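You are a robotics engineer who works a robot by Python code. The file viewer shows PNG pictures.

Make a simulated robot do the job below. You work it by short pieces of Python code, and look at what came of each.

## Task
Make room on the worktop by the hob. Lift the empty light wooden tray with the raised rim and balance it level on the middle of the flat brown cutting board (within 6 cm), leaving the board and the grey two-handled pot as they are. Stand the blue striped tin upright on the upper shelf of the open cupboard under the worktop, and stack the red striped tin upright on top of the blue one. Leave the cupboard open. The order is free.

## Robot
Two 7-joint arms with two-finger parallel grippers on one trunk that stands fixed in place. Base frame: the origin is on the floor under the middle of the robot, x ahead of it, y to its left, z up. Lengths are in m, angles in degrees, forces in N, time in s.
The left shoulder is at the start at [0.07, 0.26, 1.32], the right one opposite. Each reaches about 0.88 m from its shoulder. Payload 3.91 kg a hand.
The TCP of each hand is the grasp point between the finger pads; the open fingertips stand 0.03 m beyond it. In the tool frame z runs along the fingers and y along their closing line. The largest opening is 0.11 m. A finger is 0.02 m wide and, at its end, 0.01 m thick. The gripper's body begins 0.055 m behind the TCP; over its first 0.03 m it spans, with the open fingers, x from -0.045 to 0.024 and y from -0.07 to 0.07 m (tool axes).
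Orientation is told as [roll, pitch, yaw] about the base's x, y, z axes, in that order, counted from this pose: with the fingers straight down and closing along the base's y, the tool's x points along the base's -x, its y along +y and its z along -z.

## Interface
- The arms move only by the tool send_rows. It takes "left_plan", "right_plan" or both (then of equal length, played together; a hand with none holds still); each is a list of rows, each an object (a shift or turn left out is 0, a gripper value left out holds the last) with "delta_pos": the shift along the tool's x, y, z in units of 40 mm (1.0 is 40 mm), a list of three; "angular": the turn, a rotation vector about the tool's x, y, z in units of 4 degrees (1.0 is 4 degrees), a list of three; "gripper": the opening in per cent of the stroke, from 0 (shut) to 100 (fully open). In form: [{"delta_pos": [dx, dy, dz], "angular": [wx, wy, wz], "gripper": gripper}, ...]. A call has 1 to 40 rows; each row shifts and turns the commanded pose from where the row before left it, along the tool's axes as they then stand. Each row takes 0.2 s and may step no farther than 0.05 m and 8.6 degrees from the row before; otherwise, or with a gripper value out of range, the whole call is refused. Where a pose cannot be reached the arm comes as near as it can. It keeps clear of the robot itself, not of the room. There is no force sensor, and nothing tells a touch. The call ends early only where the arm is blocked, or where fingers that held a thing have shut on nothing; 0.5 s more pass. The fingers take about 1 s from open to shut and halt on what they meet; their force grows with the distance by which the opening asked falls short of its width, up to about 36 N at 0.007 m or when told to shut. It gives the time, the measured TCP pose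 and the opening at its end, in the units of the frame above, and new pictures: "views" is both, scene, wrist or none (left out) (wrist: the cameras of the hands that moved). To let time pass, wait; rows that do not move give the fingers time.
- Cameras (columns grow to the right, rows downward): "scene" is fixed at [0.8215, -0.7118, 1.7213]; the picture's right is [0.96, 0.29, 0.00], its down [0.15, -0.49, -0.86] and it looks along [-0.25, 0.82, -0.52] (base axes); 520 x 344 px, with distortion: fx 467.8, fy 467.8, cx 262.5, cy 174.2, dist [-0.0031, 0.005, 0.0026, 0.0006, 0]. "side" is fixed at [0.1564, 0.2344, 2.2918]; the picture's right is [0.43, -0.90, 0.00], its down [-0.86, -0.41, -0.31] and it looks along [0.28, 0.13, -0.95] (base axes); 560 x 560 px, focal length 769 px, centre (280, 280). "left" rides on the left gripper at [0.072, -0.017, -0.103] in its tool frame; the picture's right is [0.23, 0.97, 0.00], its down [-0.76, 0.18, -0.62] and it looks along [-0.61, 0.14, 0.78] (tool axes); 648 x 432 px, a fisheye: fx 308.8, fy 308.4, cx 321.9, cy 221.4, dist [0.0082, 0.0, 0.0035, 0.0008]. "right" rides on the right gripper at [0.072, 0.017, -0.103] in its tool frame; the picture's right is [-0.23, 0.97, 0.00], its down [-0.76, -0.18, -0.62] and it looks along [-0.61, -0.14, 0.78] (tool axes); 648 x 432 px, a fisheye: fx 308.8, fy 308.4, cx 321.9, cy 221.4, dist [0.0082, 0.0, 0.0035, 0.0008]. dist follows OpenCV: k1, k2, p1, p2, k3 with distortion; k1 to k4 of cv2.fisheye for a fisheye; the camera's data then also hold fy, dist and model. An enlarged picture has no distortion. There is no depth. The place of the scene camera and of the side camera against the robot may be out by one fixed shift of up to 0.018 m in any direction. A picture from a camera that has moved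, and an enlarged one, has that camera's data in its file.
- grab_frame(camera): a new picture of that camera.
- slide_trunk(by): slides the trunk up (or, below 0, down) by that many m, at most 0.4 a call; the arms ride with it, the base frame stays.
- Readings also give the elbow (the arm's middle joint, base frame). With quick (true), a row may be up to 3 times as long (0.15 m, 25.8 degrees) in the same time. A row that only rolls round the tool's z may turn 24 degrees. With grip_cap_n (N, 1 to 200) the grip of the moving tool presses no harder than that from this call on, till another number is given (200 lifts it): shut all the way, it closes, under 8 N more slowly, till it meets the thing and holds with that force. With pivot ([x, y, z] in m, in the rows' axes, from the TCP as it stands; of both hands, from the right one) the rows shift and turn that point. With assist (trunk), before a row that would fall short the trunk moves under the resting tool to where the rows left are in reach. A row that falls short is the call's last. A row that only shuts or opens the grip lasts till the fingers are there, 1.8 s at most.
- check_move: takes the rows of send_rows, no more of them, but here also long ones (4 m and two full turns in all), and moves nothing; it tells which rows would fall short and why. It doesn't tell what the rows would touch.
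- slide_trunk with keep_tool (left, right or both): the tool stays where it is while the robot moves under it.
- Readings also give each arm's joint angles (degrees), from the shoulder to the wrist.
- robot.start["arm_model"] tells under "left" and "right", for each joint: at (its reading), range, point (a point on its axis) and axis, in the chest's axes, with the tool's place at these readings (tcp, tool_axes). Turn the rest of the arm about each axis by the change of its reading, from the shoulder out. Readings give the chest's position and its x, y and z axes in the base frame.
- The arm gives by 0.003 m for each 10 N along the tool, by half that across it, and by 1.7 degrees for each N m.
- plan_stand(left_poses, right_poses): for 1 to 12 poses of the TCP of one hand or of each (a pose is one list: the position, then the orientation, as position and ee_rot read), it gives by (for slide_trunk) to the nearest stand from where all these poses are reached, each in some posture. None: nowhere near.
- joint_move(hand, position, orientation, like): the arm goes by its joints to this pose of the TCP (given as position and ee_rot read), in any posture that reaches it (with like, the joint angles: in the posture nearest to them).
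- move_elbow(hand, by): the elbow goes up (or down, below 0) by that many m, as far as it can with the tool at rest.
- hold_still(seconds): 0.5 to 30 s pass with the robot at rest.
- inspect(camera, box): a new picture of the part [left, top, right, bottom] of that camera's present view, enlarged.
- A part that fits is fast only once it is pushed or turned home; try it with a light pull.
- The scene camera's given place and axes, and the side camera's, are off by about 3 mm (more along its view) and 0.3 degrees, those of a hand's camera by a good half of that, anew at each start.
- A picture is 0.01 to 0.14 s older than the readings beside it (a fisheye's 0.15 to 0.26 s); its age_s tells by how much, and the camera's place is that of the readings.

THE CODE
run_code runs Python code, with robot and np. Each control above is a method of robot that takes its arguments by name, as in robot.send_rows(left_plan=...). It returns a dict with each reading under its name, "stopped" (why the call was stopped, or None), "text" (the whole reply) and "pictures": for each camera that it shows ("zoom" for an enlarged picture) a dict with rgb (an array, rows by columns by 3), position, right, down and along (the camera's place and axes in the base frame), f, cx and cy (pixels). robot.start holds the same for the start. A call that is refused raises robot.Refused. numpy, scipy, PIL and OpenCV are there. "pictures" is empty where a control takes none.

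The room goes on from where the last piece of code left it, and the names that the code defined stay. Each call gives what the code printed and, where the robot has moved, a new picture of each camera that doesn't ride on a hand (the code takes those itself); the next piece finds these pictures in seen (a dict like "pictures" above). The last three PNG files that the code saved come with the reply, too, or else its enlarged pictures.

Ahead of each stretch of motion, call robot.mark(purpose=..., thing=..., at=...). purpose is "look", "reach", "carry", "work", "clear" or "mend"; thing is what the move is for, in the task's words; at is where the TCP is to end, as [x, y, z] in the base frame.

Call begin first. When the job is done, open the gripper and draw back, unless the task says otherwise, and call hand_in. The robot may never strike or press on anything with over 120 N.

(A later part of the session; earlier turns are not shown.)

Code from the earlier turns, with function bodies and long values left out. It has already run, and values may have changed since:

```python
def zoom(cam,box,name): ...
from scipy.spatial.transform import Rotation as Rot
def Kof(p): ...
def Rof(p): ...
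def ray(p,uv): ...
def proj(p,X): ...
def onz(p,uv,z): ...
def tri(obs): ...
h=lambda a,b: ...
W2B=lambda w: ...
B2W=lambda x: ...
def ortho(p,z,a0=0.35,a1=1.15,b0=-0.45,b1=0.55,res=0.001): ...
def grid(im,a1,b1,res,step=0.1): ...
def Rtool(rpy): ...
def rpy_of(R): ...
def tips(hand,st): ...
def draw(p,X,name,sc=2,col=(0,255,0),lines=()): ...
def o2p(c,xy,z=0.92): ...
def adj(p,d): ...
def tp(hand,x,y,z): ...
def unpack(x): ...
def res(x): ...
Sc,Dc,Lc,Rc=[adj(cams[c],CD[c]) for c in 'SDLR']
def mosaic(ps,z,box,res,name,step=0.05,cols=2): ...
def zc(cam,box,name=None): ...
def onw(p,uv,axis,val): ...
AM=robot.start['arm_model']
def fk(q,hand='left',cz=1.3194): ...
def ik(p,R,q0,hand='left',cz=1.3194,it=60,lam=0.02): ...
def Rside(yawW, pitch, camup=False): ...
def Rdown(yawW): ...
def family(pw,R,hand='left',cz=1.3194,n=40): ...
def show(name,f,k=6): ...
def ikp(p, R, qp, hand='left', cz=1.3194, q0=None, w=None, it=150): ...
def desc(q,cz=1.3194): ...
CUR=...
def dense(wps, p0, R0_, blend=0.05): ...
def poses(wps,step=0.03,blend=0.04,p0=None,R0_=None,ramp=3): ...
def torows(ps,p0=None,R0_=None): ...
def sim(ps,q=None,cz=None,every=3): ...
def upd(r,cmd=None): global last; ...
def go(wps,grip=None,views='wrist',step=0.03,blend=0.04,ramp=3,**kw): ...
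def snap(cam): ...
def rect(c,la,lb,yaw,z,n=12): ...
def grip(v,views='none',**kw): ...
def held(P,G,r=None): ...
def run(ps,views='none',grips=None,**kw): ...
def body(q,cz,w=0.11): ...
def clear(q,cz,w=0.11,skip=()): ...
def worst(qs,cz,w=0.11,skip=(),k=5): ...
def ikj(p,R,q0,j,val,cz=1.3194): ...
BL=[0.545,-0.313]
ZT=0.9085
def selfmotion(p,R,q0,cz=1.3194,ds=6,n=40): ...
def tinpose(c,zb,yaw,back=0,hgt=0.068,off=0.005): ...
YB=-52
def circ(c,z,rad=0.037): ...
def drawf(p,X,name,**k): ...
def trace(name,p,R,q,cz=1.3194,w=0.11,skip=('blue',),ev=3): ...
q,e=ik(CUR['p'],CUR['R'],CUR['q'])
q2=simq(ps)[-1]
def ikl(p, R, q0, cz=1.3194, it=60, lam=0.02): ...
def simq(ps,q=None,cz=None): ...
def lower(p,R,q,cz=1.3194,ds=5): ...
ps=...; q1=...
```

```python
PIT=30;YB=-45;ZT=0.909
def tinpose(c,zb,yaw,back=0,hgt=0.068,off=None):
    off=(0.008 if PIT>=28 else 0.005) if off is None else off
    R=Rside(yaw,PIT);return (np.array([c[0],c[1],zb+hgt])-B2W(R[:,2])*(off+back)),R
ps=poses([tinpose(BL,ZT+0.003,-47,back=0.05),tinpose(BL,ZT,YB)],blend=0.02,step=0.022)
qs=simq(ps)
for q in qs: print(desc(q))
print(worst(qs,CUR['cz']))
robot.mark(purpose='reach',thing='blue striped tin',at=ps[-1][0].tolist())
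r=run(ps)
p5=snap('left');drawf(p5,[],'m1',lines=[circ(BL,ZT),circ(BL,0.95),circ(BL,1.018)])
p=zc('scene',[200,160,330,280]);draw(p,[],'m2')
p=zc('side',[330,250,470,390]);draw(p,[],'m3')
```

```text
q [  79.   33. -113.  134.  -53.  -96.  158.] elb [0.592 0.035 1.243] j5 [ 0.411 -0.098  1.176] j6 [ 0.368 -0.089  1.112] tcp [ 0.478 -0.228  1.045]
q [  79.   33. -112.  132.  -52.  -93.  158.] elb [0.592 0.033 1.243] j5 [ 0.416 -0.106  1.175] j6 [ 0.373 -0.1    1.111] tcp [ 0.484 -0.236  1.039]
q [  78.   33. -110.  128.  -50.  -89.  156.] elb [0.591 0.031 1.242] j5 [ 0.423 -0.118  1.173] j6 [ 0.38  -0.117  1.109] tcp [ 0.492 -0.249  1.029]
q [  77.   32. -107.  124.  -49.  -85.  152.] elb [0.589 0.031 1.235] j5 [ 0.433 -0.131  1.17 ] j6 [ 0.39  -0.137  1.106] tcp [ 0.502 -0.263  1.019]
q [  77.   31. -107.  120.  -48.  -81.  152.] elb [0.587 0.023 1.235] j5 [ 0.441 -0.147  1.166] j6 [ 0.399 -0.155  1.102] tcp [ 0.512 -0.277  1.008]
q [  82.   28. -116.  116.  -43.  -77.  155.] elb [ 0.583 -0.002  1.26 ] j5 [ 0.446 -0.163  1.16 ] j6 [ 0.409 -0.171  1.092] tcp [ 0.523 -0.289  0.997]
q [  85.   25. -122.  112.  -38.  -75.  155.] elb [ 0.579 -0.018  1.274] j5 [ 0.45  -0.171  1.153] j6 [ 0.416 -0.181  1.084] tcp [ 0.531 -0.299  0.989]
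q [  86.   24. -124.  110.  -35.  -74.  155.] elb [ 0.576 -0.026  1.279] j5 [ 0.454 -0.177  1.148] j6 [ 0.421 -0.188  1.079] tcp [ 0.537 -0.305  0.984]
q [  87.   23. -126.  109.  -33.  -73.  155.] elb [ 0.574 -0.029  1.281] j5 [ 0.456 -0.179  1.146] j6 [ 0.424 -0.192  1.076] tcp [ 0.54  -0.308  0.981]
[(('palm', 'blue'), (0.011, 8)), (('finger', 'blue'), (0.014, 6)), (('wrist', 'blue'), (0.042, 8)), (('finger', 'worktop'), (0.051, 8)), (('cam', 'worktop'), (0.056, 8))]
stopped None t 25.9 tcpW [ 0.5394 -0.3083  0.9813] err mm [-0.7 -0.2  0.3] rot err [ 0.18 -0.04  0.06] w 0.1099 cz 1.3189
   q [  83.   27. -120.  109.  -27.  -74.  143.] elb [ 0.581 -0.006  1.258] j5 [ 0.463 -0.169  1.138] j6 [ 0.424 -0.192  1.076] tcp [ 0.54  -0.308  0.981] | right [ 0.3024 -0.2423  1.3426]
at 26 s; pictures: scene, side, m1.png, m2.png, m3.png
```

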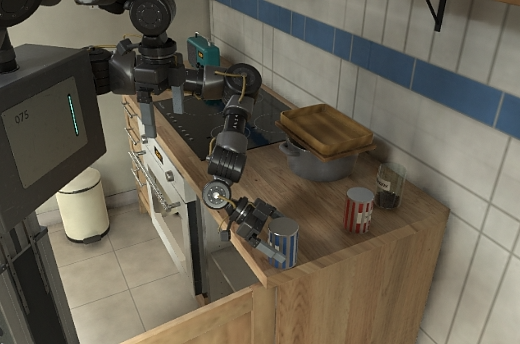

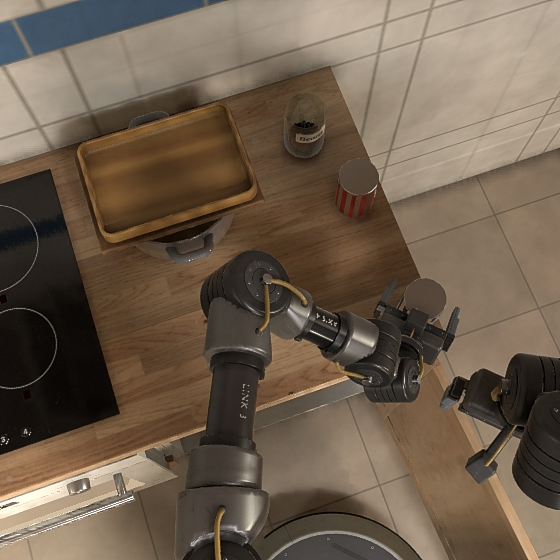

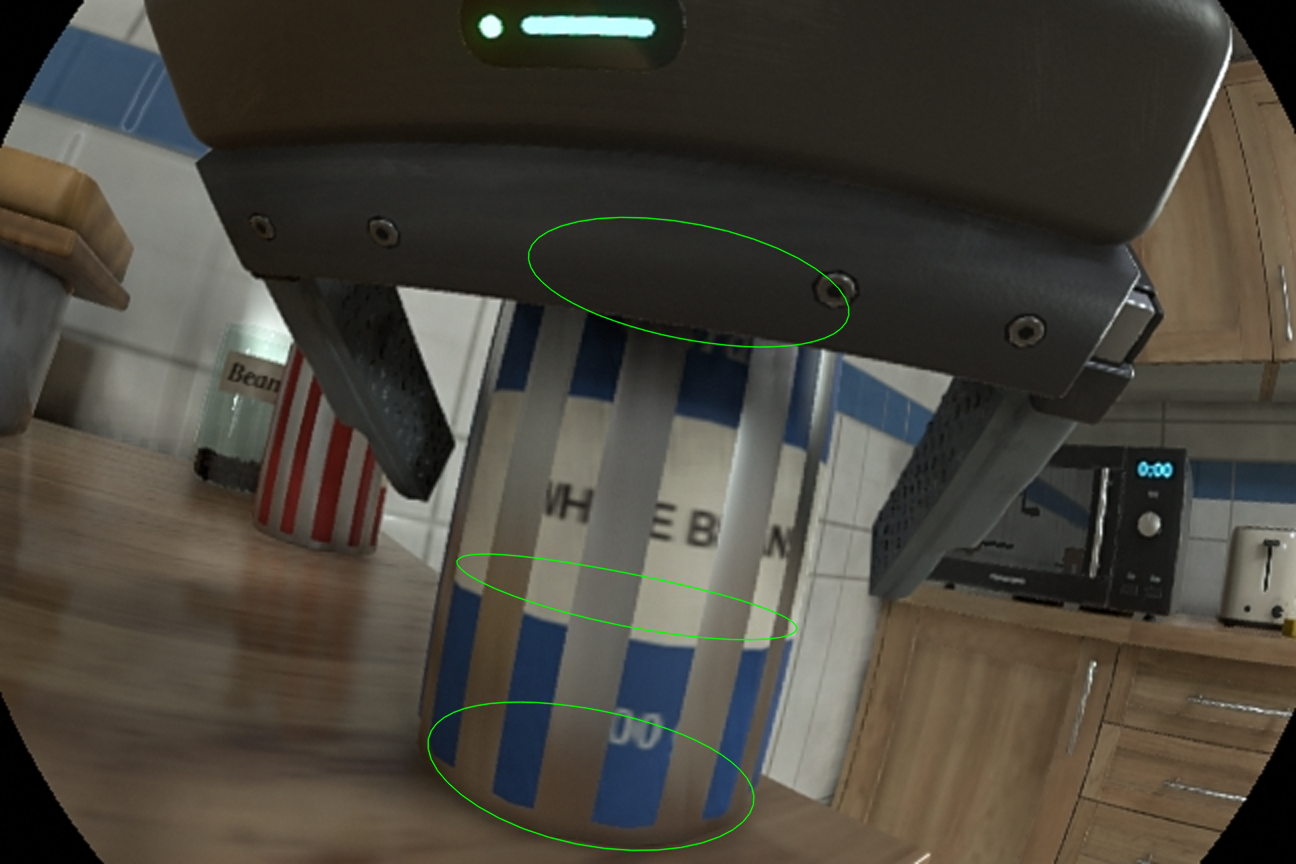

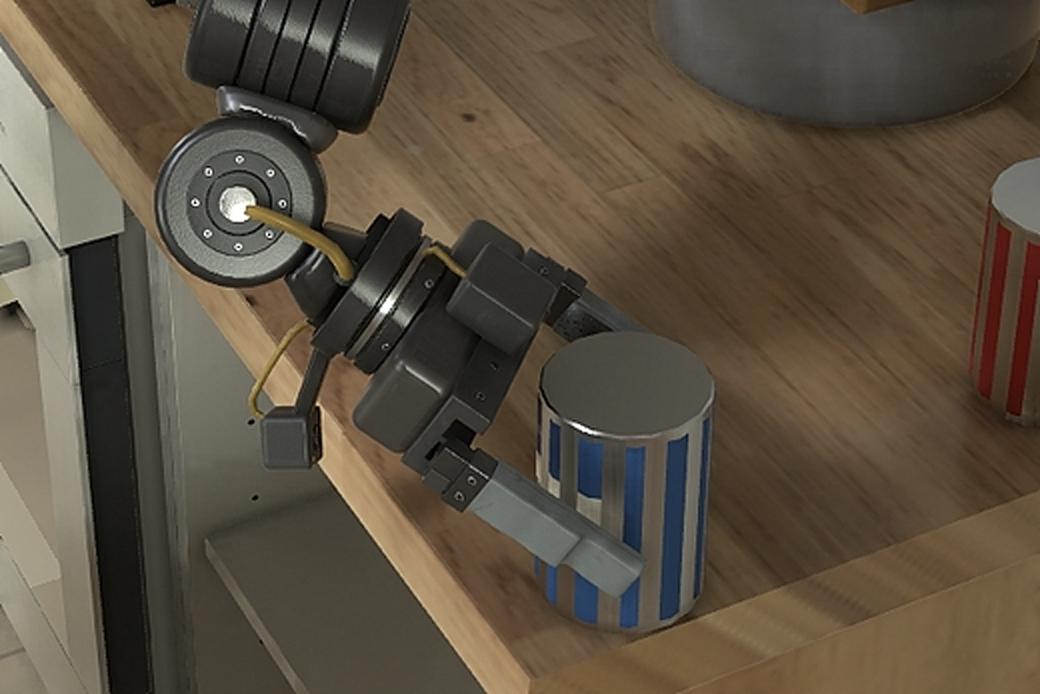

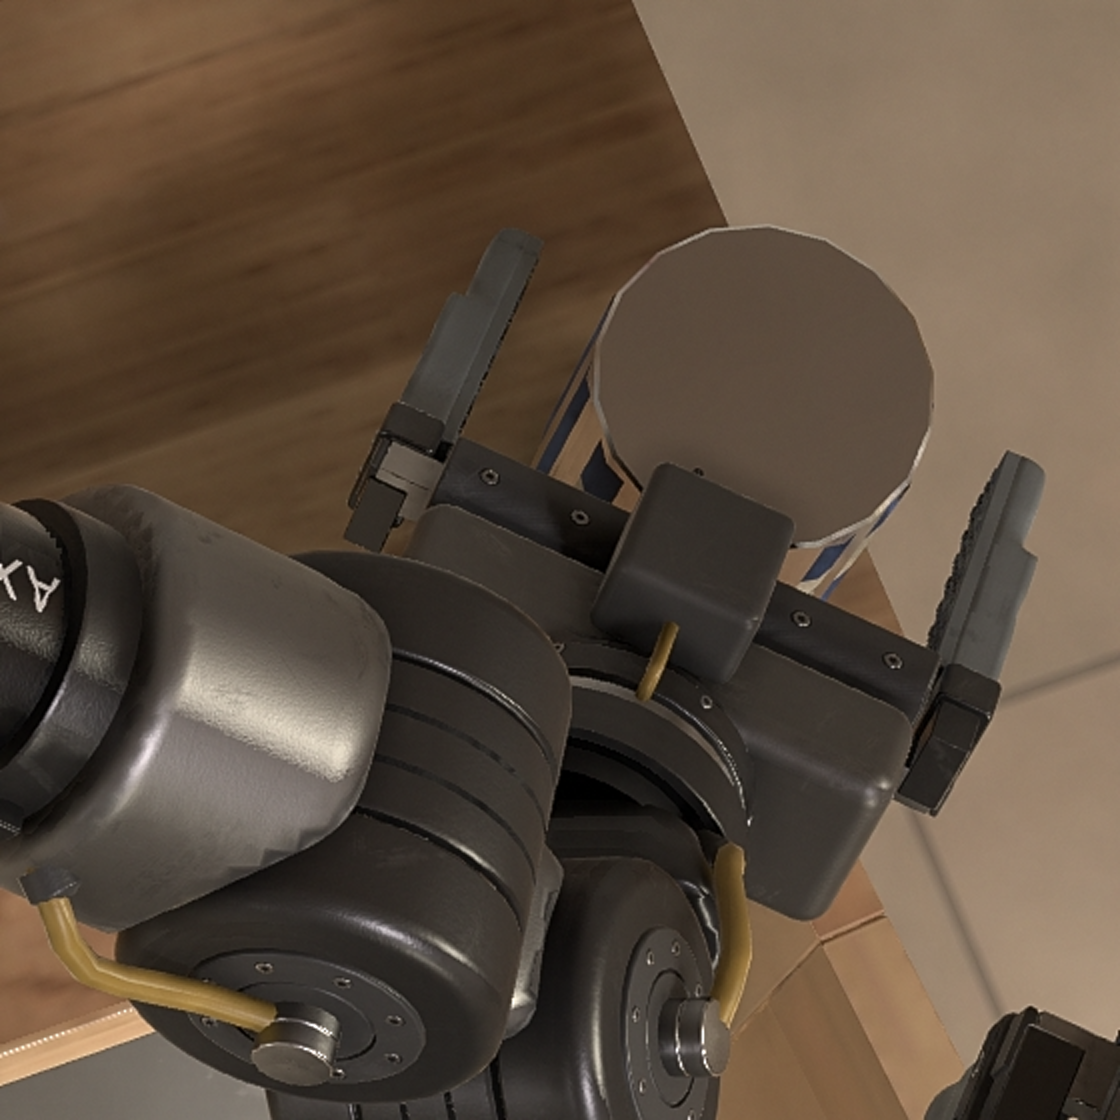

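```python
r=grip(0)
pgb=snap('left');GB=(CUR['p'].copy(),CUR['R'].copy());qGB=CUR['q'].copy();czGB=CUR['cz']
if 0.066<r['left_gripper_width']<0.08:
    robot.mark(purpose='carry',thing='blue striped tin',at=W2B(tinpose([0.63,-0.06],0.5,-28)[0]).tolist())
    r=go([tinpose(BL,ZT+0.03,YB)],step=0.02,views='none')
    p6=snap('left');drawf(pgb,[],'m1');drawf(p6,[],'m2')
    q,e=ikl(CUR['p'],CUR['R'],CUR['q']);o,rt=lower(CUR['p'],CUR['R'],q)
    for qq in o[::3]: print(desc(qq)[:92],[(k[0][:3]+'-'+k[1],v[0]) for k,v in worst([qq],1.319,0.074,['blue'],k=8) if k[0] in('elbow','fore','upper','wrist')][:1])
```

```text
stopped None t 27.1 tcpW [ 0.5396 -0.3085  0.9801] err mm [-0.5 -0.4 -0.9] rot err [ 0.14 -0.    0.07] w 0.0738 cz 1.3189
   q [  82.   27. -120.  109.  -27.  -74.  143.] elb [ 0.581 -0.006  1.258] j5 [ 0.464 -0.169  1.138] j6 [ 0.424 -0.193  1.076] tcp [ 0.541 -0.309  0.98 ] | right [ 0.3024 -0.242   1.3426]
stopped None t 28.6 tcpW [ 0.5403 -0.3085  1.0122] err mm [ 0.2 -0.4  1.2] rot err [0.21 0.07 0.27] w 0.0738 cz 1.3193
   q [  77.   31. -104.  112.  -41.  -75.  142.] elb [0.586 0.021 1.234] j5 [ 0.465 -0.169  1.168] j6 [ 0.424 -0.192  1.107] tcp [ 0.541 -0.308  1.011] | right [ 0.3023 -0.2416  1.3416]
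q [  78.   31. -105.  112.  -40.  -75.  142.] elb [0.587 0.019 1.238] j5 [ 0.465 -0.168  1.1 [('wri-rhand', 0.112)]
q [  73.   33. -101.  113.  -32.  -76.  131.] elb [0.587 0.036 1.219] j5 [ 0.47  -0.157  1.1 [('wri-worktop', 0.119)]
q [ 70.  34. -98. 113. -24. -77. 119.] elb [0.585 0.051 1.201] j5 [ 0.472 -0.147  1.147] j6  [('wri-worktop', 0.119)]
q [ 66.  35. -95. 113. -15. -77. 108.] elb [0.582 0.062 1.185] j5 [ 0.472 -0.139  1.135] j6  [('wri-worktop', 0.119)]
q [ 63.  36. -93. 113.  -5. -77.  97.] elb [0.577 0.071 1.17 ] j5 [ 0.47  -0.132  1.123] j6  [('wri-worktop', 0.119)]
q [ 60.  36. -91. 113.   4. -77.  86.] elb [0.572 0.077 1.155] j5 [ 0.465 -0.126  1.111] j6  [('wri-worktop', 0.119)]
q [ 56.  36. -89. 113.  14. -77.  76.] elb [0.564 0.082 1.139] j5 [ 0.458 -0.123  1.098] j6  [('wri-worktop', 0.119)]
q [ 53.  35. -86. 113.  23. -77.  64.] elb [0.555 0.085 1.122] j5 [ 0.449 -0.121  1.087] j6  [('wri-worktop', 0.119)]
q [ 49.  34. -83. 113.  31. -76.  53.] elb [0.543 0.086 1.104] j5 [ 0.439 -0.122  1.076] j6  [('elb-worktop', 0.114)]
q [ 45.  32. -78. 112.  39. -75.  42.] elb [0.527 0.087 1.083] j5 [ 0.428 -0.125  1.068] j6  [('elb-worktop', 0.094)]
q [ 40.  29. -73. 112.  45. -74.  31.] elb [0.508 0.086 1.061] j5 [ 0.415 -0.129  1.061] j6  [('elb-worktop', 0.071)]
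q [ 35.  26. -66. 112.  49. -73.  20.] elb [0.483 0.084 1.037] j5 [ 0.403 -0.135  1.057] j6  [('elb-worktop', 0.048)]
q [ 30.  22. -58. 112.  52. -71.   9.] elb [0.453 0.08  1.014] j5 [ 0.391 -0.142  1.056] j6  [('elb-worktop', 0.028)]
q [ 25.  17. -50. 112.  52. -68.  -0.] elb [0.417 0.073 0.993] j5 [ 0.38  -0.149  1.058] j6  [('elb-worktop', 0.025)]
q [ 20.  11. -41. 112.  51. -66. -10.] elb [0.377 0.061 0.975] j5 [ 0.371 -0.157  1.061] j6  [('elb-worktop', 0.043)]
q [ 17.   4. -33. 112.  49. -64. -19.] elb [0.334 0.045 0.964] j5 [ 0.364 -0.163  1.066] j6  [('elb-worktop', 0.077)]
q [ 14.  -4. -24. 112.  46. -62. -27.] elb [0.289 0.025 0.96 ] j5 [ 0.358 -0.17   1.072] j6  [('elb-worktop', 0.118)]
at 29 s; pictures: scene, side, m1.png, m2.png
```

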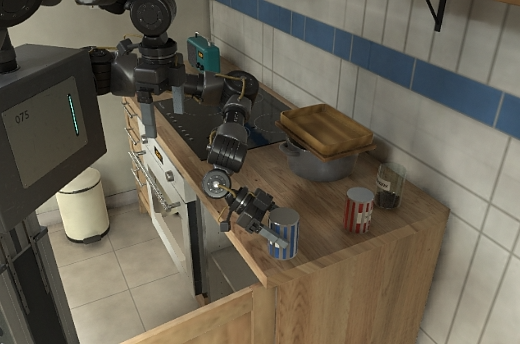

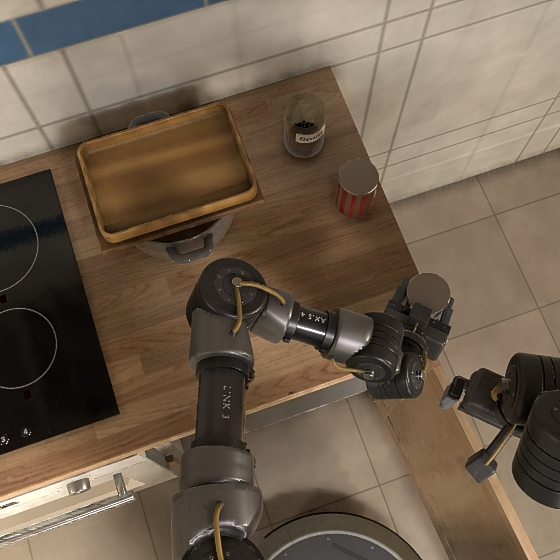

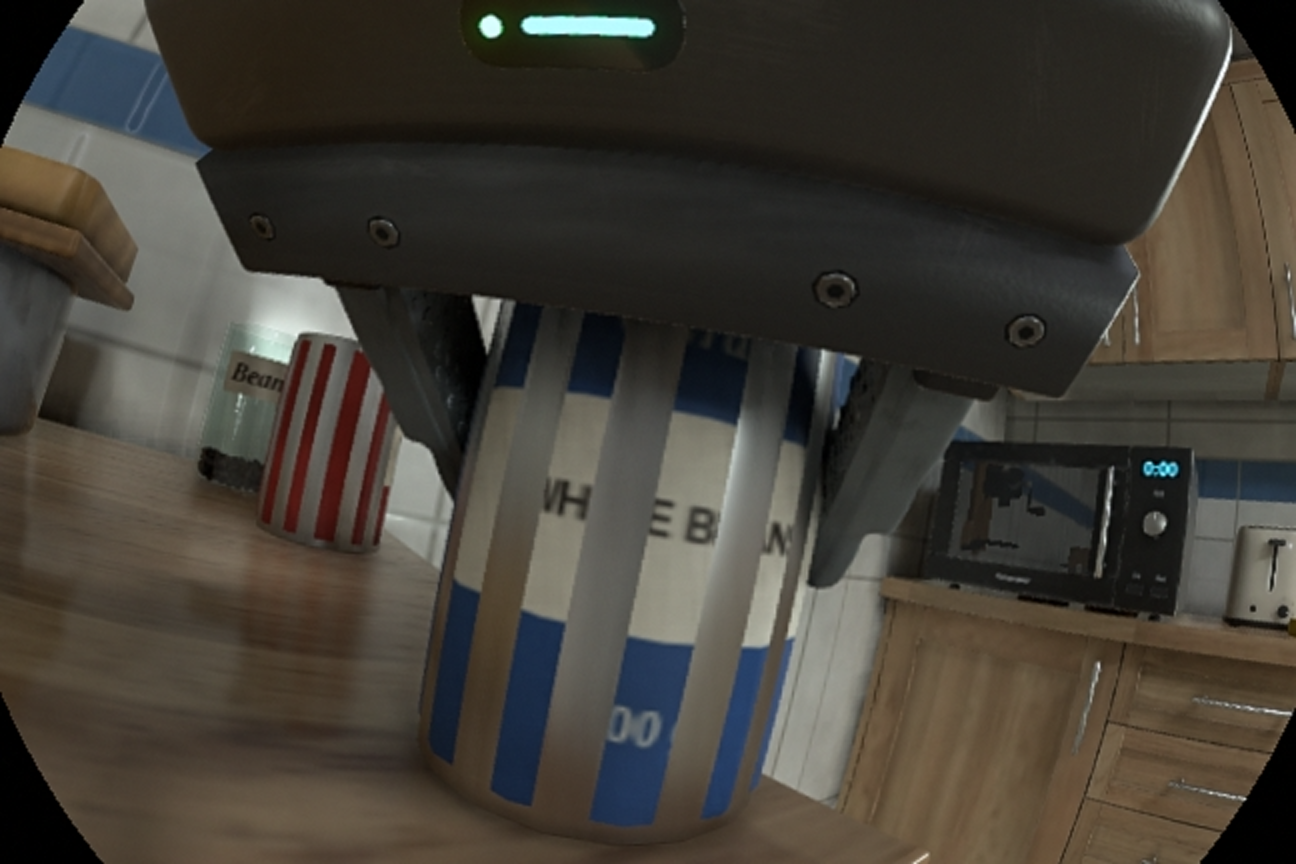

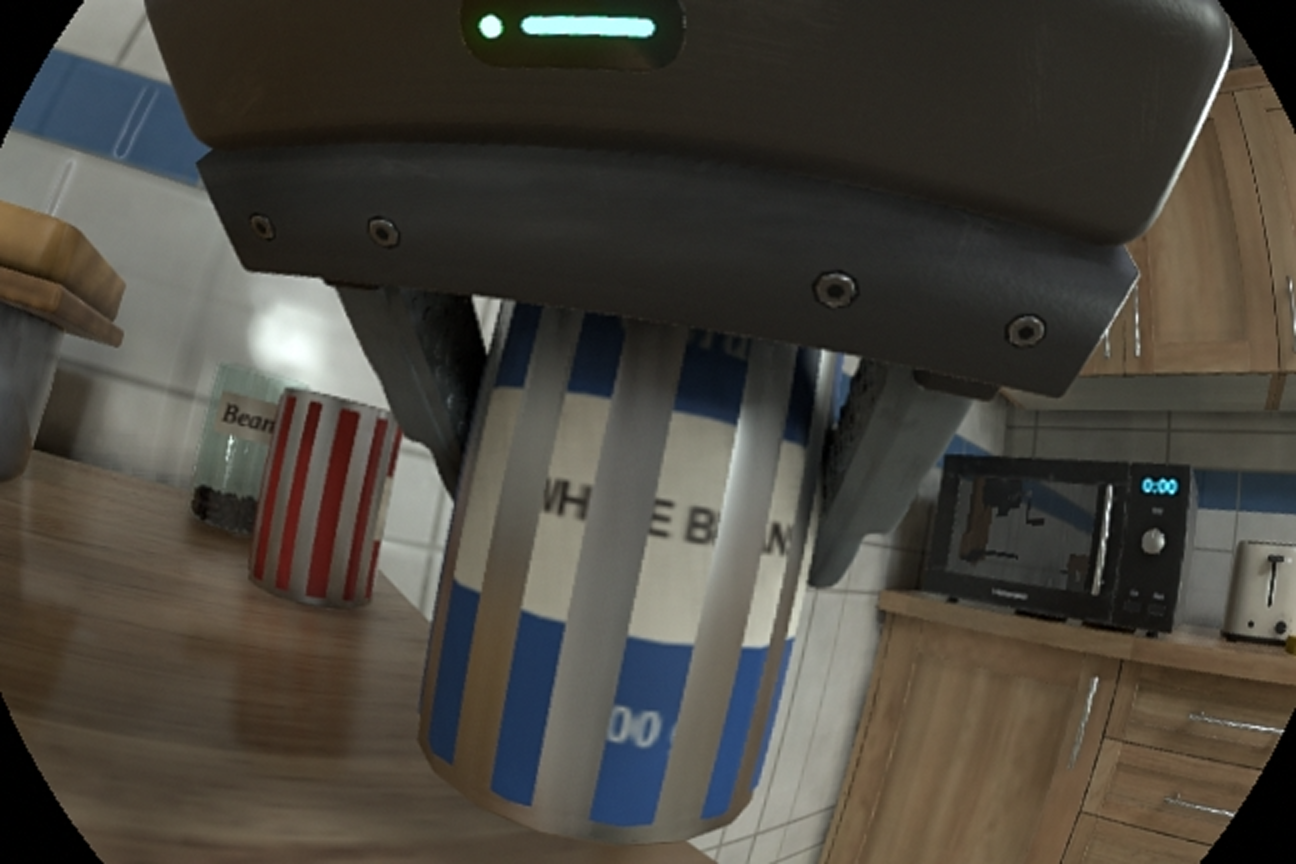

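```python
r=robot.move_elbow(hand='left',by=-0.275);upd(r,(CUR['p'],CUR['R']));print(r['text'])
```

```text
stopped None t 31.0 tcpW [ 0.5402 -0.3086  1.012 ] err mm [ 0.1 -0.5  1. ] rot err [-0.  -0.  -0.1] w 0.0738 cz 1.3203
   q [ 33.  25. -64. 112.  50. -72.  17.] elb [0.474 0.083 1.031] j5 [ 0.4   -0.137  1.058] j6 [ 0.425 -0.192  1.107] tcp [ 0.541 -0.308  1.012] | right [ 0.3024 -0.2416  1.3415]
time: 31.0
left_position: [0.6002, 0.1638, 1.012]
left_ee_rot: [0.0, -60.0, -0.1]
left_gripper_width: 0.0738
left_joint angles: [33.2, 24.8, -63.5, 111.6, 49.9, -72.0, 16.9]
left_elbow: [0.2779, 0.394, 1.0291]
left hand out of reach, approached as far as the arm can: row 1
right_position: [0.3847, 0.043, 1.3415]
right_ee_rot: [0.0, -0.1, 0.0]
right_gripper_width: 0.11
right_joint angles: [144.2, -3.9, -102.1, 97.3, -63.7, 51.3, -162.3]
right_elbow: [0.2919, -0.2045, 1.6193]
trunk travel left (down, up): [-0.83, 0.11]
chest position: [0.0009, -0.0003, 1.3203]
chest axes: [[1.0, 0.0, -0.0008], [0.0, 1.0, -0.0003], [0.0008, 0.0003, 1.0]]
at 31 s; pictures: scene, side
```

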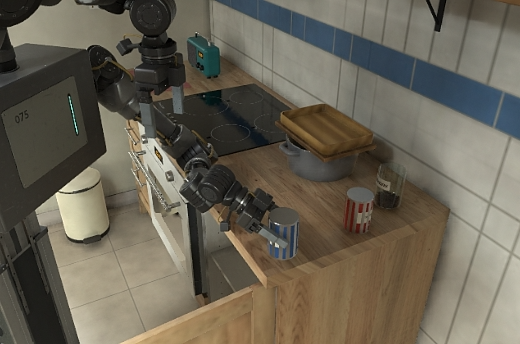

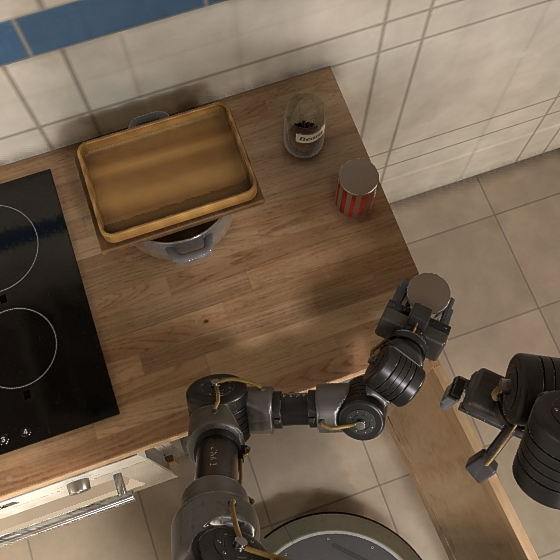

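```python
q,e=ikl(CUR['p'],CUR['R'],CUR['q']);o,rt=lower(CUR['p'],CUR['R'],q)
fmt=lambda w:[(k[0][:3]+'-'+k[1],v[0]) for k,v in w]
OUT=[tinpose([0.415,-0.25],ZT+0.02,-62),tinpose([0.41,-0.17],0.84,-55)]
ps=poses(OUT,blend=0.02,step=0.025)
print(robot.check_move(left_plan=torows(ps))['text'])
for qq in o[::4]+[o[-1]]:
    qs=simq(ps,qq);print(desc(qq)[:70]);print('   out',desc(qs[-1])[:92],fmt(worst(qs,1.319,0.074,['blue'],k=3)))
    for dz in (0.28,):
      for bt,yt in ((0.0,-20),(-0.08,-30)):
        ps2=poses([tinpose([0.63,bt],0.52,yt),tinpose([0.63,bt],0.5,yt)],p0=ps[-1][0]-[0,0,dz],R0_=ps[-1][1])
        q2=simq(ps2,qs[-1],1.319-dz);print('   in',bt,desc(q2[-1],1.319-dz)[:92],fmt(worst(q2,1.319-dz,0.11,['blue','shelf'],k=3)))
```

```text
every row is in reach
q [ 33.  25. -64. 112.  50. -72.  17.] elb [0.474 0.083 1.03 ] j5 [ 0.
   out q [ 14.  34. -86. 127.  78. -46.  -1.] elb [0.422 0.207 0.998] j5 [0.268 0.031 0.984] j6 [ 0 [('fin-worktop', 0.017), ('elb-worktop', 0.019), ('upp-worktop', 0.039)]
   in 0.0 q [ 15.  55. -81. 107.  69. -52.  48.] elb [0.487 0.292 0.805] j5 [0.427 0.123 0.655] j6 [0. [('elb-oven', -0.08), ('upp-oven', -0.06), ('elb-lside', -0.052)]
   in -0.08 q [ 23.  52. -82. 104.  54. -51.  53.] elb [0.503 0.258 0.801] j5 [0.453 0.078 0.661] j6 [0. [('elb-lside', -0.079), ('elb-oven', -0.074), ('upp-lside', -0.059)]
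q [ 27.  19. -53. 112.  52. -69.   3.] elb [0.431 0.076 1.   ] j5 [ 0.
   out q [  3.  32. -70. 127.  65. -45.  -2.] elb [0.377 0.238 0.983] j5 [0.267 0.031 0.986] j6 [ 0 [('fin-worktop', 0.017), ('elb-worktop', 0.02), ('upp-worktop', 0.04)]
   in 0.0 q [  2.  51. -60. 108.  61. -49.  42.] elb [0.448 0.314 0.781] j5 [0.42  0.118 0.655] j6 [0. [('elb-ovenh', -0.065), ('elb-oven', -0.063), ('upp-ovenh', -0.045)]
   in -0.08 q [ 10.  48. -62. 104.  47. -47.  46.] elb [0.465 0.277 0.773] j5 [0.445 0.074 0.659] j6 [0. [('elb-oven', -0.08), ('upp-oven', -0.06), ('for-oven', -0.05)]
q [ 21.  11. -42. 112.  51. -66. -10.] elb [0.378 0.062 0.976] j5 [ 0.
   out q [ -7.  27. -55. 128.  51. -45.  -3.] elb [0.323 0.257 0.971] j5 [0.266 0.03  0.987] j6 [ 0 [('fin-worktop', 0.017), ('elb-worktop', 0.043), ('pal-worktop', 0.058)]
   in 0.0 q [ -9.  44. -40. 109.  51. -45.  36.] elb [0.396 0.325 0.753] j5 [0.414 0.112 0.656] j6 [0. [('elb-ovenh', -0.052), ('for-ovenh', -0.033), ('upp-ovenh', -0.032)]
   in -0.08 q [ -0.  42. -43. 105.  39. -44.  38.] elb [0.416 0.287 0.743] j5 [0.438 0.069 0.659] j6 [0. [('elb-ovenh', -0.068), ('upp-ovenh', -0.048), ('for-ovenh', -0.038)]
q [ 16.   1. -30. 112.  48. -63. -21.] elb [0.32  0.04  0.962] j5 [ 0.
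   out q [-15.  20. -40. 128.  37. -44.  -5.] elb [0.26  0.262 0.963] j5 [0.265 0.029 0.988] j6 [ 0 [('fin-worktop', 0.017), ('pal-worktop', 0.058), ('fin-rail', 0.069)]
   in 0.0 q [-16.  33. -21. 109.  39. -41.  28.] elb [0.332 0.318 0.721] j5 [0.408 0.106 0.657] j6 [0. [('elb-ovenh', 0.0), ('for-ovenh', 0.02), ('upp-ovenh', 0.02)]
   in -0.08 q [ -8.  32. -25. 106.  29. -40.  29.] elb [0.358 0.28  0.711] j5 [0.43  0.063 0.658] j6 [0. [('elb-ovenh', -0.024), ('upp-ovenh', -0.004), ('for-ovenh', 0.006)]
q [ 14.  -4. -25. 112.  46. -62. -27.] elb [0.291 0.025 0.96 ] j5 [ 0.
   out q [-19.  15. -33. 128.  29. -44.  -6.] elb [0.227 0.258 0.961] j5 [0.264 0.029 0.988] j6 [ 0 [('fin-worktop', 0.017), ('pal-worktop', 0.058), ('fin-rail', 0.069)]
   in 0.0 q [-18.  27. -13. 110.  32. -39.  24.] elb [0.299 0.305 0.706] j5 [0.406 0.103 0.658] j6 [0. [('elb-ovenh', 0.033), ('for-ovenh', 0.046), ('upp-ovenh', 0.053)]
   in -0.08 q [-10.  27. -17. 106.  24. -39.  24.] elb [0.327 0.269 0.696] j5 [0.427 0.06  0.658] j6 [0. [('elb-ovenh', 0.009), ('upp-ovenh', 0.029), ('for-ovenh', 0.039)]
at 31 s; pictures: scene, side
```

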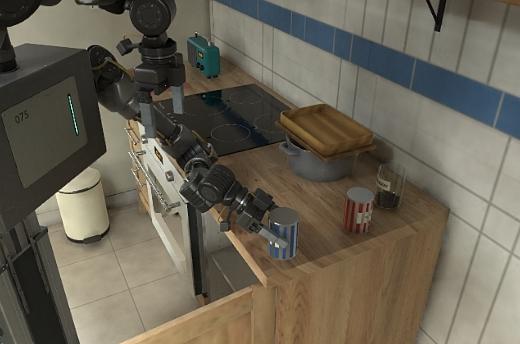

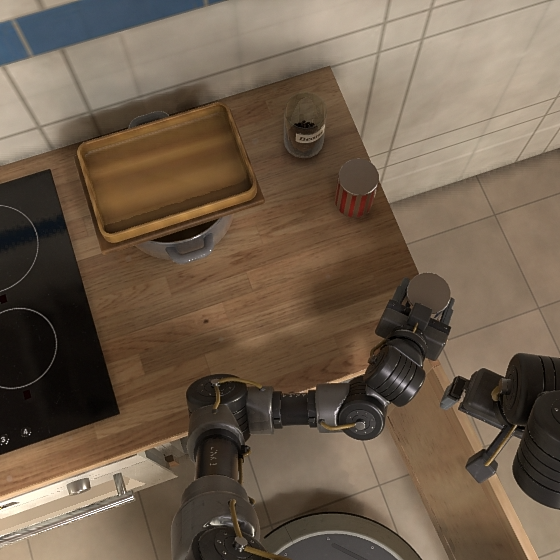

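```python
import itertools,time
t0=time.time();res_=[]
for (ob,oz,oy) in ((-0.2,0.88,-65),(-0.2,0.80,-55),(-0.2,0.80,-75),(-0.15,0.80,-70),(-0.2,0.72,-60)):
    OUT=[tinpose([0.41,-0.25],ZT+0.02,-62),tinpose([0.405,ob],oz,oy)]
    ps=poses(OUT,blend=0.02,step=0.04)
    for when in ('now','out'):
        qs=simq(ps,o[-1] if when=='now' else q)
        qo=qs[-1]
        if when=='out':
            lo=lower(*ps[-1],qo)[0];qs=qs+lo;qo=lo[-1]
        print((ob,oz,oy),when,desc(qo)[:92],fmt(worst(qs[::2],1.319,0.074,['blue'],k=2)))
        for dz,bt,yt in ((0.2,-0.05,-28),(0.27,-0.05,-28),(0.24,-0.15,-35)):
            ps2=poses([tinpose([0.63,bt],0.52,yt)],p0=ps[-1][0]-[0,0,dz],R0_=ps[-1][1],step=0.05)
            q2=simq(ps2,qo,1.319-dz);print('     in',dz,bt,desc(q2[-1],1.319-dz)[:66],fmt(worst(q2[-1:],1.319-dz,0.11,['blue','shelf'],k=2)))
print(time.time()-t0)
```

```text
(-0.2, 0.88, -65) now q [ -9.  24. -38. 132.  20. -53.   6.] elb [0.308 0.251 0.966] j5 [0.308 0.022 1.016] j6 [ 0 [('fin-worktop', 0.034), ('pal-worktop', 0.075)]
     in 0.2 -0.05 q [-11.  29. -23.  95.  28. -30.  31.] elb [0.331 0.279 0.782] j5  [('elb-ovenh', 0.017), ('upp-ovenh', 0.037)]
     in 0.27 -0.05 q [-12.  33. -21. 109.  29. -41.  28.] elb [0.344 0.3   0.726] j5  [('elb-ovenh', -0.012), ('upp-ovenh', 0.008)]
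     in 0.24 -0.15 q [ -0.  25. -26.  97.  23. -37.  26.] elb [0.356 0.221 0.73 ] j5  [('elb-ovenh', 0.012), ('upp-ovenh', 0.032)]
(-0.2, 0.88, -65) out q [-18.   4. -11. 132. -12. -54.   6.] elb [0.184 0.21  0.951] j5 [0.308 0.022 1.016] j6 [ 0 [('elb-worktop', 0.021), ('fin-worktop', 0.034)]
     in 0.2 -0.05 q [-13.   5.  10.  96.   4. -25.   9.] elb [0.225 0.202 0.746] j5  [('wri-rail', 0.11), ('wri-worktop', 0.125)]
     in 0.27 -0.05 q [-14.   7.  10. 110.   3. -38.  10.] elb [0.226 0.212 0.678] j5  [('wri-rail', 0.11), ('wri-worktop', 0.125)]
     in 0.24 -0.15 q [ -4.   3.   5.  97.   4. -34.   3.] elb [0.25  0.146 0.7  ] j5  [('fin-rside', 0.092), ('wri-rail', 0.107)]
(-0.2, 0.8, -55) now q [-15.  13. -35. 118.  29. -38.  -3.] elb [0.228 0.234 0.953] j5 [0.26  0.002 0.956] j6 [ 0 [('fin-worktop', 0.02), ('pal-worktop', 0.052)]
     in 0.2 -0.05 q [-12.  25. -17.  96.  24. -29.  27.] elb [0.312 0.272 0.774] j5  [('elb-ovenh', 0.032), ('upp-ovenh', 0.052)]
     in 0.27 -0.05 q [-13.  29. -15. 109.  25. -40.  25.] elb [0.323 0.292 0.715] j5  [('elb-ovenh', 0.009), ('upp-ovenh', 0.029)]
     in 0.24 -0.15 q [ -2.  21. -20.  97.  20. -36.  22.] elb [0.335 0.212 0.721] j5  [('elb-ovenh', 0.033), ('upp-ovenh', 0.053)]
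(-0.2, 0.8, -55) out q [-17.  10. -31. 118.  25. -38.  -5.] elb [0.208 0.23  0.953] j5 [0.259 0.001 0.957] j6 [ 0 [('elb-worktop', 0.019), ('fin-worktop', 0.02)]
     in 0.2 -0.05 q [-13.  22. -12.  96.  21. -28.  24.] elb [0.295 0.264 0.767] j5  [('elb-ovenh', 0.047), ('upp-ovenh', 0.067)]
     in 0.27 -0.05 q [-14.  25. -11. 110.  21. -40.  23.] elb [0.304 0.283 0.707] j5  [('elb-ovenh', 0.028), ('upp-ovenh', 0.048)]
     in 0.24 -0.15 q [ -3.  18. -16.  97.  17. -35.  19.] elb [0.319 0.204 0.716] j5  [('elb-ovenh', 0.05), ('upp-ovenh', 0.07)]
(-0.2, 0.8, -75) now q [ -6.  33. -41. 118.   5. -35.  23.] elb [0.358 0.276 0.99 ] j5 [0.357 0.043 0.963] j6 [ 0 [('fin-worktop', 0.018), ('pal-worktop', 0.026)]
     in 0.2 -0.05 q [-10.  29. -24.  95.  28. -30.  32.] elb [0.335 0.281 0.783] j5  [('elb-ovenh', 0.015), ('upp-ovenh', 0.035)]
     in 0.27 -0.05 q [-12.  33. -22. 109.  30. -41.  29.] elb [0.348 0.302 0.728] j5  [('elb-ovenh', -0.016), ('upp-ovenh', 0.004)]
     in 0.24 -0.15 q [ -0.  26. -27.  97.  24. -37.  27.] elb [0.361 0.223 0.732] j5  [('elb-ovenh', 0.009), ('upp-ovenh', 0.029)]
(-0.2, 0.8, -75) out q [-18.  -1.   5. 117. -39. -37.   7.] elb [0.167 0.192 0.95 ] j5 [0.346 0.041 0.957] j6 [ 0 [('fin-worktop', 0.018), ('elb-worktop', 0.02)]
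     in 0.2 -0.05 q [ -9.  -5.  25.  96.  -8. -26.  -2.] elb [0.194 0.143 0.742] j5  [('wri-rail', 0.11), ('wri-worktop', 0.125)]
     in 0.27 -0.05 q [-10.  -6.  25. 110.  -9. -38.   1.] elb [0.19  0.145 0.672] j5  [('wri-rail', 0.11), ('wri-worktop', 0.125)]
     in 0.24 -0.15 q [ -2.  -8.  18.  97.  -5. -34.  -8.] elb [0.215 0.094 0.702] j5  [('fin-rside', 0.092), ('wri-rail', 0.107)]
(-0.15, 0.8, -70) now q [-15.  35. -39. 122.  14. -33.  19.] elb [0.337 0.318 1.004] j5 [0.333 0.087 0.964] j6 [0. [('fin-worktop', 0.019), ('pal-worktop', 0.03)]
     in 0.2 -0.05 q [-10.  30. -24.  95.  29. -30.  32.] elb [0.336 0.281 0.784] j5  [('elb-ovenh', 0.014), ('upp-ovenh', 0.034)]
     in 0.27 -0.05 q [-12.  34. -22. 109.  30. -41.  29.] elb [0.35  0.302 0.729] j5  [('elb-ovenh', -0.018), ('upp-ovenh', 0.002)]
     in 0.24 -0.15 q [  0.  26. -28.  97.  24. -37.  27.] elb [0.362 0.223 0.733] j5  [('elb-ovenh', 0.008), ('upp-ovenh', 0.028)]
(-0.15, 0.8, -70) out q [-24.  -7.  15. 122. -45. -35.   5.] elb [0.117 0.195 0.963] j5 [0.324 0.085 0.96 ] j6 [0. [('fin-worktop', 0.019), ('elb-worktop', 0.02)]
     in 0.2 -0.05 q [ -7. -10.  33.  96. -13. -26.  -7.] elb [0.185 0.112 0.743] j5  [('wri-rail', 0.11), ('wri-worktop', 0.125)]
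     in 0.27 -0.05 q [ -7. -11.  32. 110. -15. -39.  -3.] elb [0.18  0.111 0.674] j5  [('wri-rail', 0.11), ('wri-worktop', 0.125)]
     in 0.24 -0.15 q [ -0. -13.  26.  97. -10. -34. -13.] elb [0.202 0.063 0.708] j5  [('fin-rside', 0.092), ('wri-rail', 0.107)]
(-0.2, 0.72, -60) now q [-13.  17. -37. 103.  21. -25.   9.] elb [0.261 0.242 0.956] j5 [0.285 0.018 0.894] j6 [ 0 [('fin-worktop', 0.018), ('pal-worktop', 0.043)]
     in 0.2 -0.05 q [-12.  26. -18.  96.  25. -29.  28.] elb [0.315 0.274 0.775] j5  [('elb-ovenh', 0.029), ('upp-ovenh', 0.049)]
     in 0.27 -0.05 q [-13.  29. -16. 109.  26. -41.  26.] elb [0.327 0.294 0.717] j5  [('elb-ovenh', 0.005), ('upp-ovenh', 0.025)]
     in 0.24 -0.15 q [ -2.  22. -21.  97.  20. -36.  23.] elb [0.34  0.215 0.723] j5  [('elb-ovenh', 0.028), ('upp-ovenh', 0.048)]
(-0.2, 0.72, -60) out q [-19.   7. -21. 103.   7. -23.   1.] elb [0.194 0.225 0.953] j5 [0.281 0.015 0.896] j6 [ 0 [('fin-worktop', 0.018), ('elb-worktop', 0.02)]
     in 0.2 -0.05 q [-14.  14.  -1.  96.  13. -26.  17.] elb [0.258 0.237 0.754] j5  [('elb-ovenh', 0.086), ('for-ovenh', 0.101)]
     in 0.27 -0.05 q [-15.  16.   0. 110.  12. -39.  16.] elb [0.262 0.252 0.689] j5  [('elb-ovenh', 0.076), ('for-ovenh', 0.091)]
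     in 0.24 -0.15 q [ -4.  11.  -6.  97.  11. -34.  11.] elb [0.284 0.18  0.705] j5  [('fin-rside', 0.092), ('elb-ovenh', 0.093)]
1.1128041744232178
at 31 s; pictures: none, as the robot has not moved
```

```python
OUT=[tinpose([0.405,-0.245],ZT+0.025,-63),tinpose([0.397,-0.2],0.86,-65)]
ps=poses(OUT,blend=0.025,step=0.025);qs=simq(ps,q);print(np.round(qs[-1]),np.max(np.abs(qs),0).round(),fmt(worst(qs,1.319,0.074,['blue'],k=4)))
r=run(ps)
q,e=ikl(CUR['p'],CUR['R'],CUR['q']);o,rt=lower(CUR['p'],CUR['R'],q)
for qq in o[::3]+[o[-1]]: print(desc(qq)[:92])
```

```text
[ 23.  37. -92. 129.  66. -51.   9.] [ 34.  37.  92. 134.  84.  72.  23.] [('elb-worktop', 0.019), ('fin-worktop', 0.03), ('upp-worktop', 0.039), ('for-worktop', 0.049)]
stopped None t 34.1 tcpW [ 0.3942 -0.1938  0.932 ] err mm [ 0.1 -0.1  0. ] rot err [ 0.04 -0.09  0.07] w 0.0738 cz 1.3204
   q [ 13.  36. -78. 129.  56. -50.   7.] elb [0.431 0.219 1.007] j5 [0.301 0.025 1.001] j6 [ 0.325 -0.044  1.028] tcp [ 0.395 -0.193  0.933] | right [ 0.3021 -0.2414  1.3416]
q [ 13.  36. -78. 129.  56. -50.   7.] elb [0.431 0.219 1.006] j5 [0.301 0.024 1.001] j6 [ 0
q [  6.  34. -67. 129.  47. -50.   7.] elb [0.402 0.235 0.994] j5 [0.3   0.024 1.001] j6 [ 0
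q [ -0.  31. -57. 129.  39. -50.   6.] elb [0.369 0.247 0.983] j5 [0.299 0.024 1.001] j6 [ 0
q [ -6.  27. -47. 129.  30. -50.   5.] elb [0.332 0.254 0.973] j5 [0.299 0.024 1.001] j6 [ 0
q [-11.  22. -38. 130.  21. -49.   4.] elb [0.292 0.255 0.964] j5 [0.298 0.023 1.001] j6 [ 0
q [-15.  16. -29. 130.  11. -49.   3.] elb [0.251 0.249 0.958] j5 [0.297 0.023 1.001] j6 [ 0
q [-18.  10. -20. 130.   1. -49.   2.] elb [0.21  0.235 0.954] j5 [0.296 0.023 1.001] j6 [ 0
q [-20.   5. -15. 130.  -5. -49.   2.] elb [0.183 0.222 0.954] j5 [0.295 0.022 1.001] j6 [ 0
at 34 s; pictures: scene, side
```

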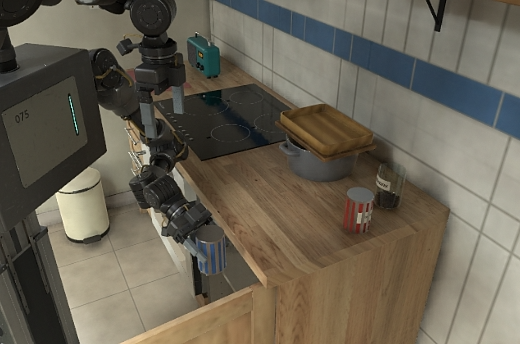

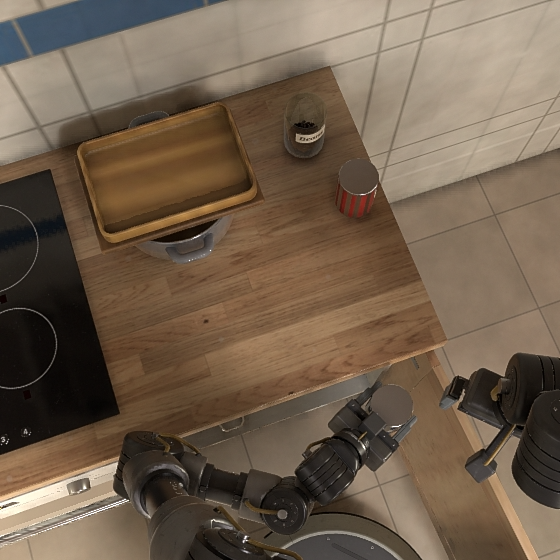

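```python
r=robot.move_elbow(hand='left',by=-0.054);upd(r,(CUR['p'],CUR['R']));print([l for l in r['text'].split('\n') if 'reach' in l or 'left_elbow' in l])
q,e=ikl(CUR['p'],CUR['R'],CUR['q'])
print(fmt(worst([q]*14,np.linspace(1.32,1.06,14),0.074,['blue'],k=6)))
```

```text
stopped None t 35.8 tcpW [ 0.394  -0.1939  0.932 ] err mm [-0.1 -0.2  0. ] rot err [ 0.17 -0.14 -0.05] w 0.0738 cz 1.3191
   q [-15.  16. -29. 129.  11. -49.   3.] elb [0.25  0.249 0.958] j5 [0.297 0.023 1.   ] j6 [ 0.325 -0.044  1.026] tcp [ 0.395 -0.193  0.93 ] | right [ 0.303  -0.2418  1.3408]
['left_elbow: [0.0013, 0.3523, 0.958]']
[('fin-worktop', 0.028), ('pal-worktop', 0.046), ('fin-door', 0.071), ('fin-rail', 0.073), ('wri-worktop', 0.083), ('elb-ovenh', 0.088)]
at 36 s; pictures: scene, side
```

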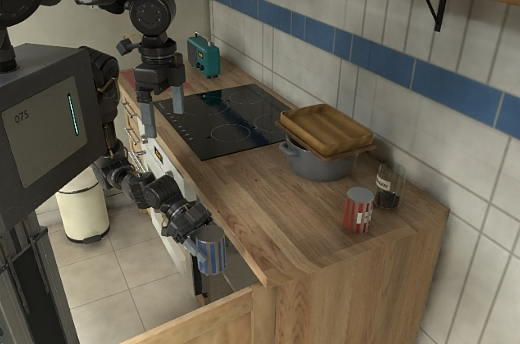

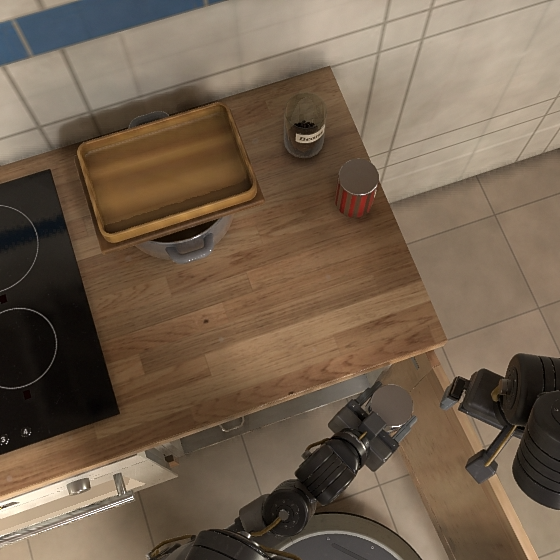

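```python
for dz,bt,yt in ((0.2,0.0,-22),(0.24,0.0,-22),(0.24,-0.07,-28),(0.24,-0.13,-34)):
    ps2=poses([tinpose([0.63,bt],0.52,yt)],p0=CUR['p']-[0,0,dz],step=0.05)
    q2=simq(ps2,q,1.319-dz);print('in',dz,bt,desc(q2[-1],1.319-dz)[:66],fmt(worst(q2,1.319-dz,0.11,['blue','shelf'],k=3)))
def slide(by):
    cmd=(CUR['p']+[0,0,by],CUR['R']);r=robot.slide_trunk(by=by);upd(r,cmd);return r
r=slide(-0.24)
SH=lambda z,af=0.556:rect(((af+1.07)/2,-0.033),1.07-af,0.557,0,z,n=30)
p7=snap('left');drawf(p7,[],'m1',lines=[SH(0.5)])
r7=snap('right');draw(r7,[],'m2',lines=[SH(0.5)])
```

```text
in 0.2 0.0 q [-17.  21.  -8.  98.  23. -28.  25.] elb [0.273 0.282 0.772] j5  [('elb-ovenh', 0.066), ('fin-door', 0.07), ('for-ovenh', 0.071)]
in 0.24 0.0 q [-19.  23.  -7. 106.  24. -34.  23.] elb [0.276 0.295 0.737] j5  [('elb-ovenh', 0.056), ('for-ovenh', 0.062), ('fin-door', 0.07)]
in 0.24 -0.07 q [-12.  20. -11. 103.  21. -35.  20.] elb [0.293 0.253 0.723] j5  [('elb-ovenh', 0.046), ('upp-ovenh', 0.066), ('fin-door', 0.068)]
in 0.24 -0.13 q [ -5.  19. -14.  99.  17. -35.  19.] elb [0.313 0.218 0.717] j5  [('elb-ovenh', 0.045), ('upp-ovenh', 0.065), ('fin-door', 0.066)]
stopped None t 39.2 tcpW [ 0.3943 -0.194   0.6908] err mm [ 0.2 -0.3 -1.2] rot err [ 0.08 -0.18  0.25] w 0.0738 cz 1.0792
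   q [-15.  16. -29. 130.  11. -50.   3.] elb [0.25  0.249 0.718] j5 [0.297 0.023 0.762] j6 [ 0.325 -0.044  0.787] tcp [ 0.395 -0.193  0.692] | right [ 0.302  -0.242   1.1031]
at 39 s; pictures: scene, side, m1.png, m2.png
```

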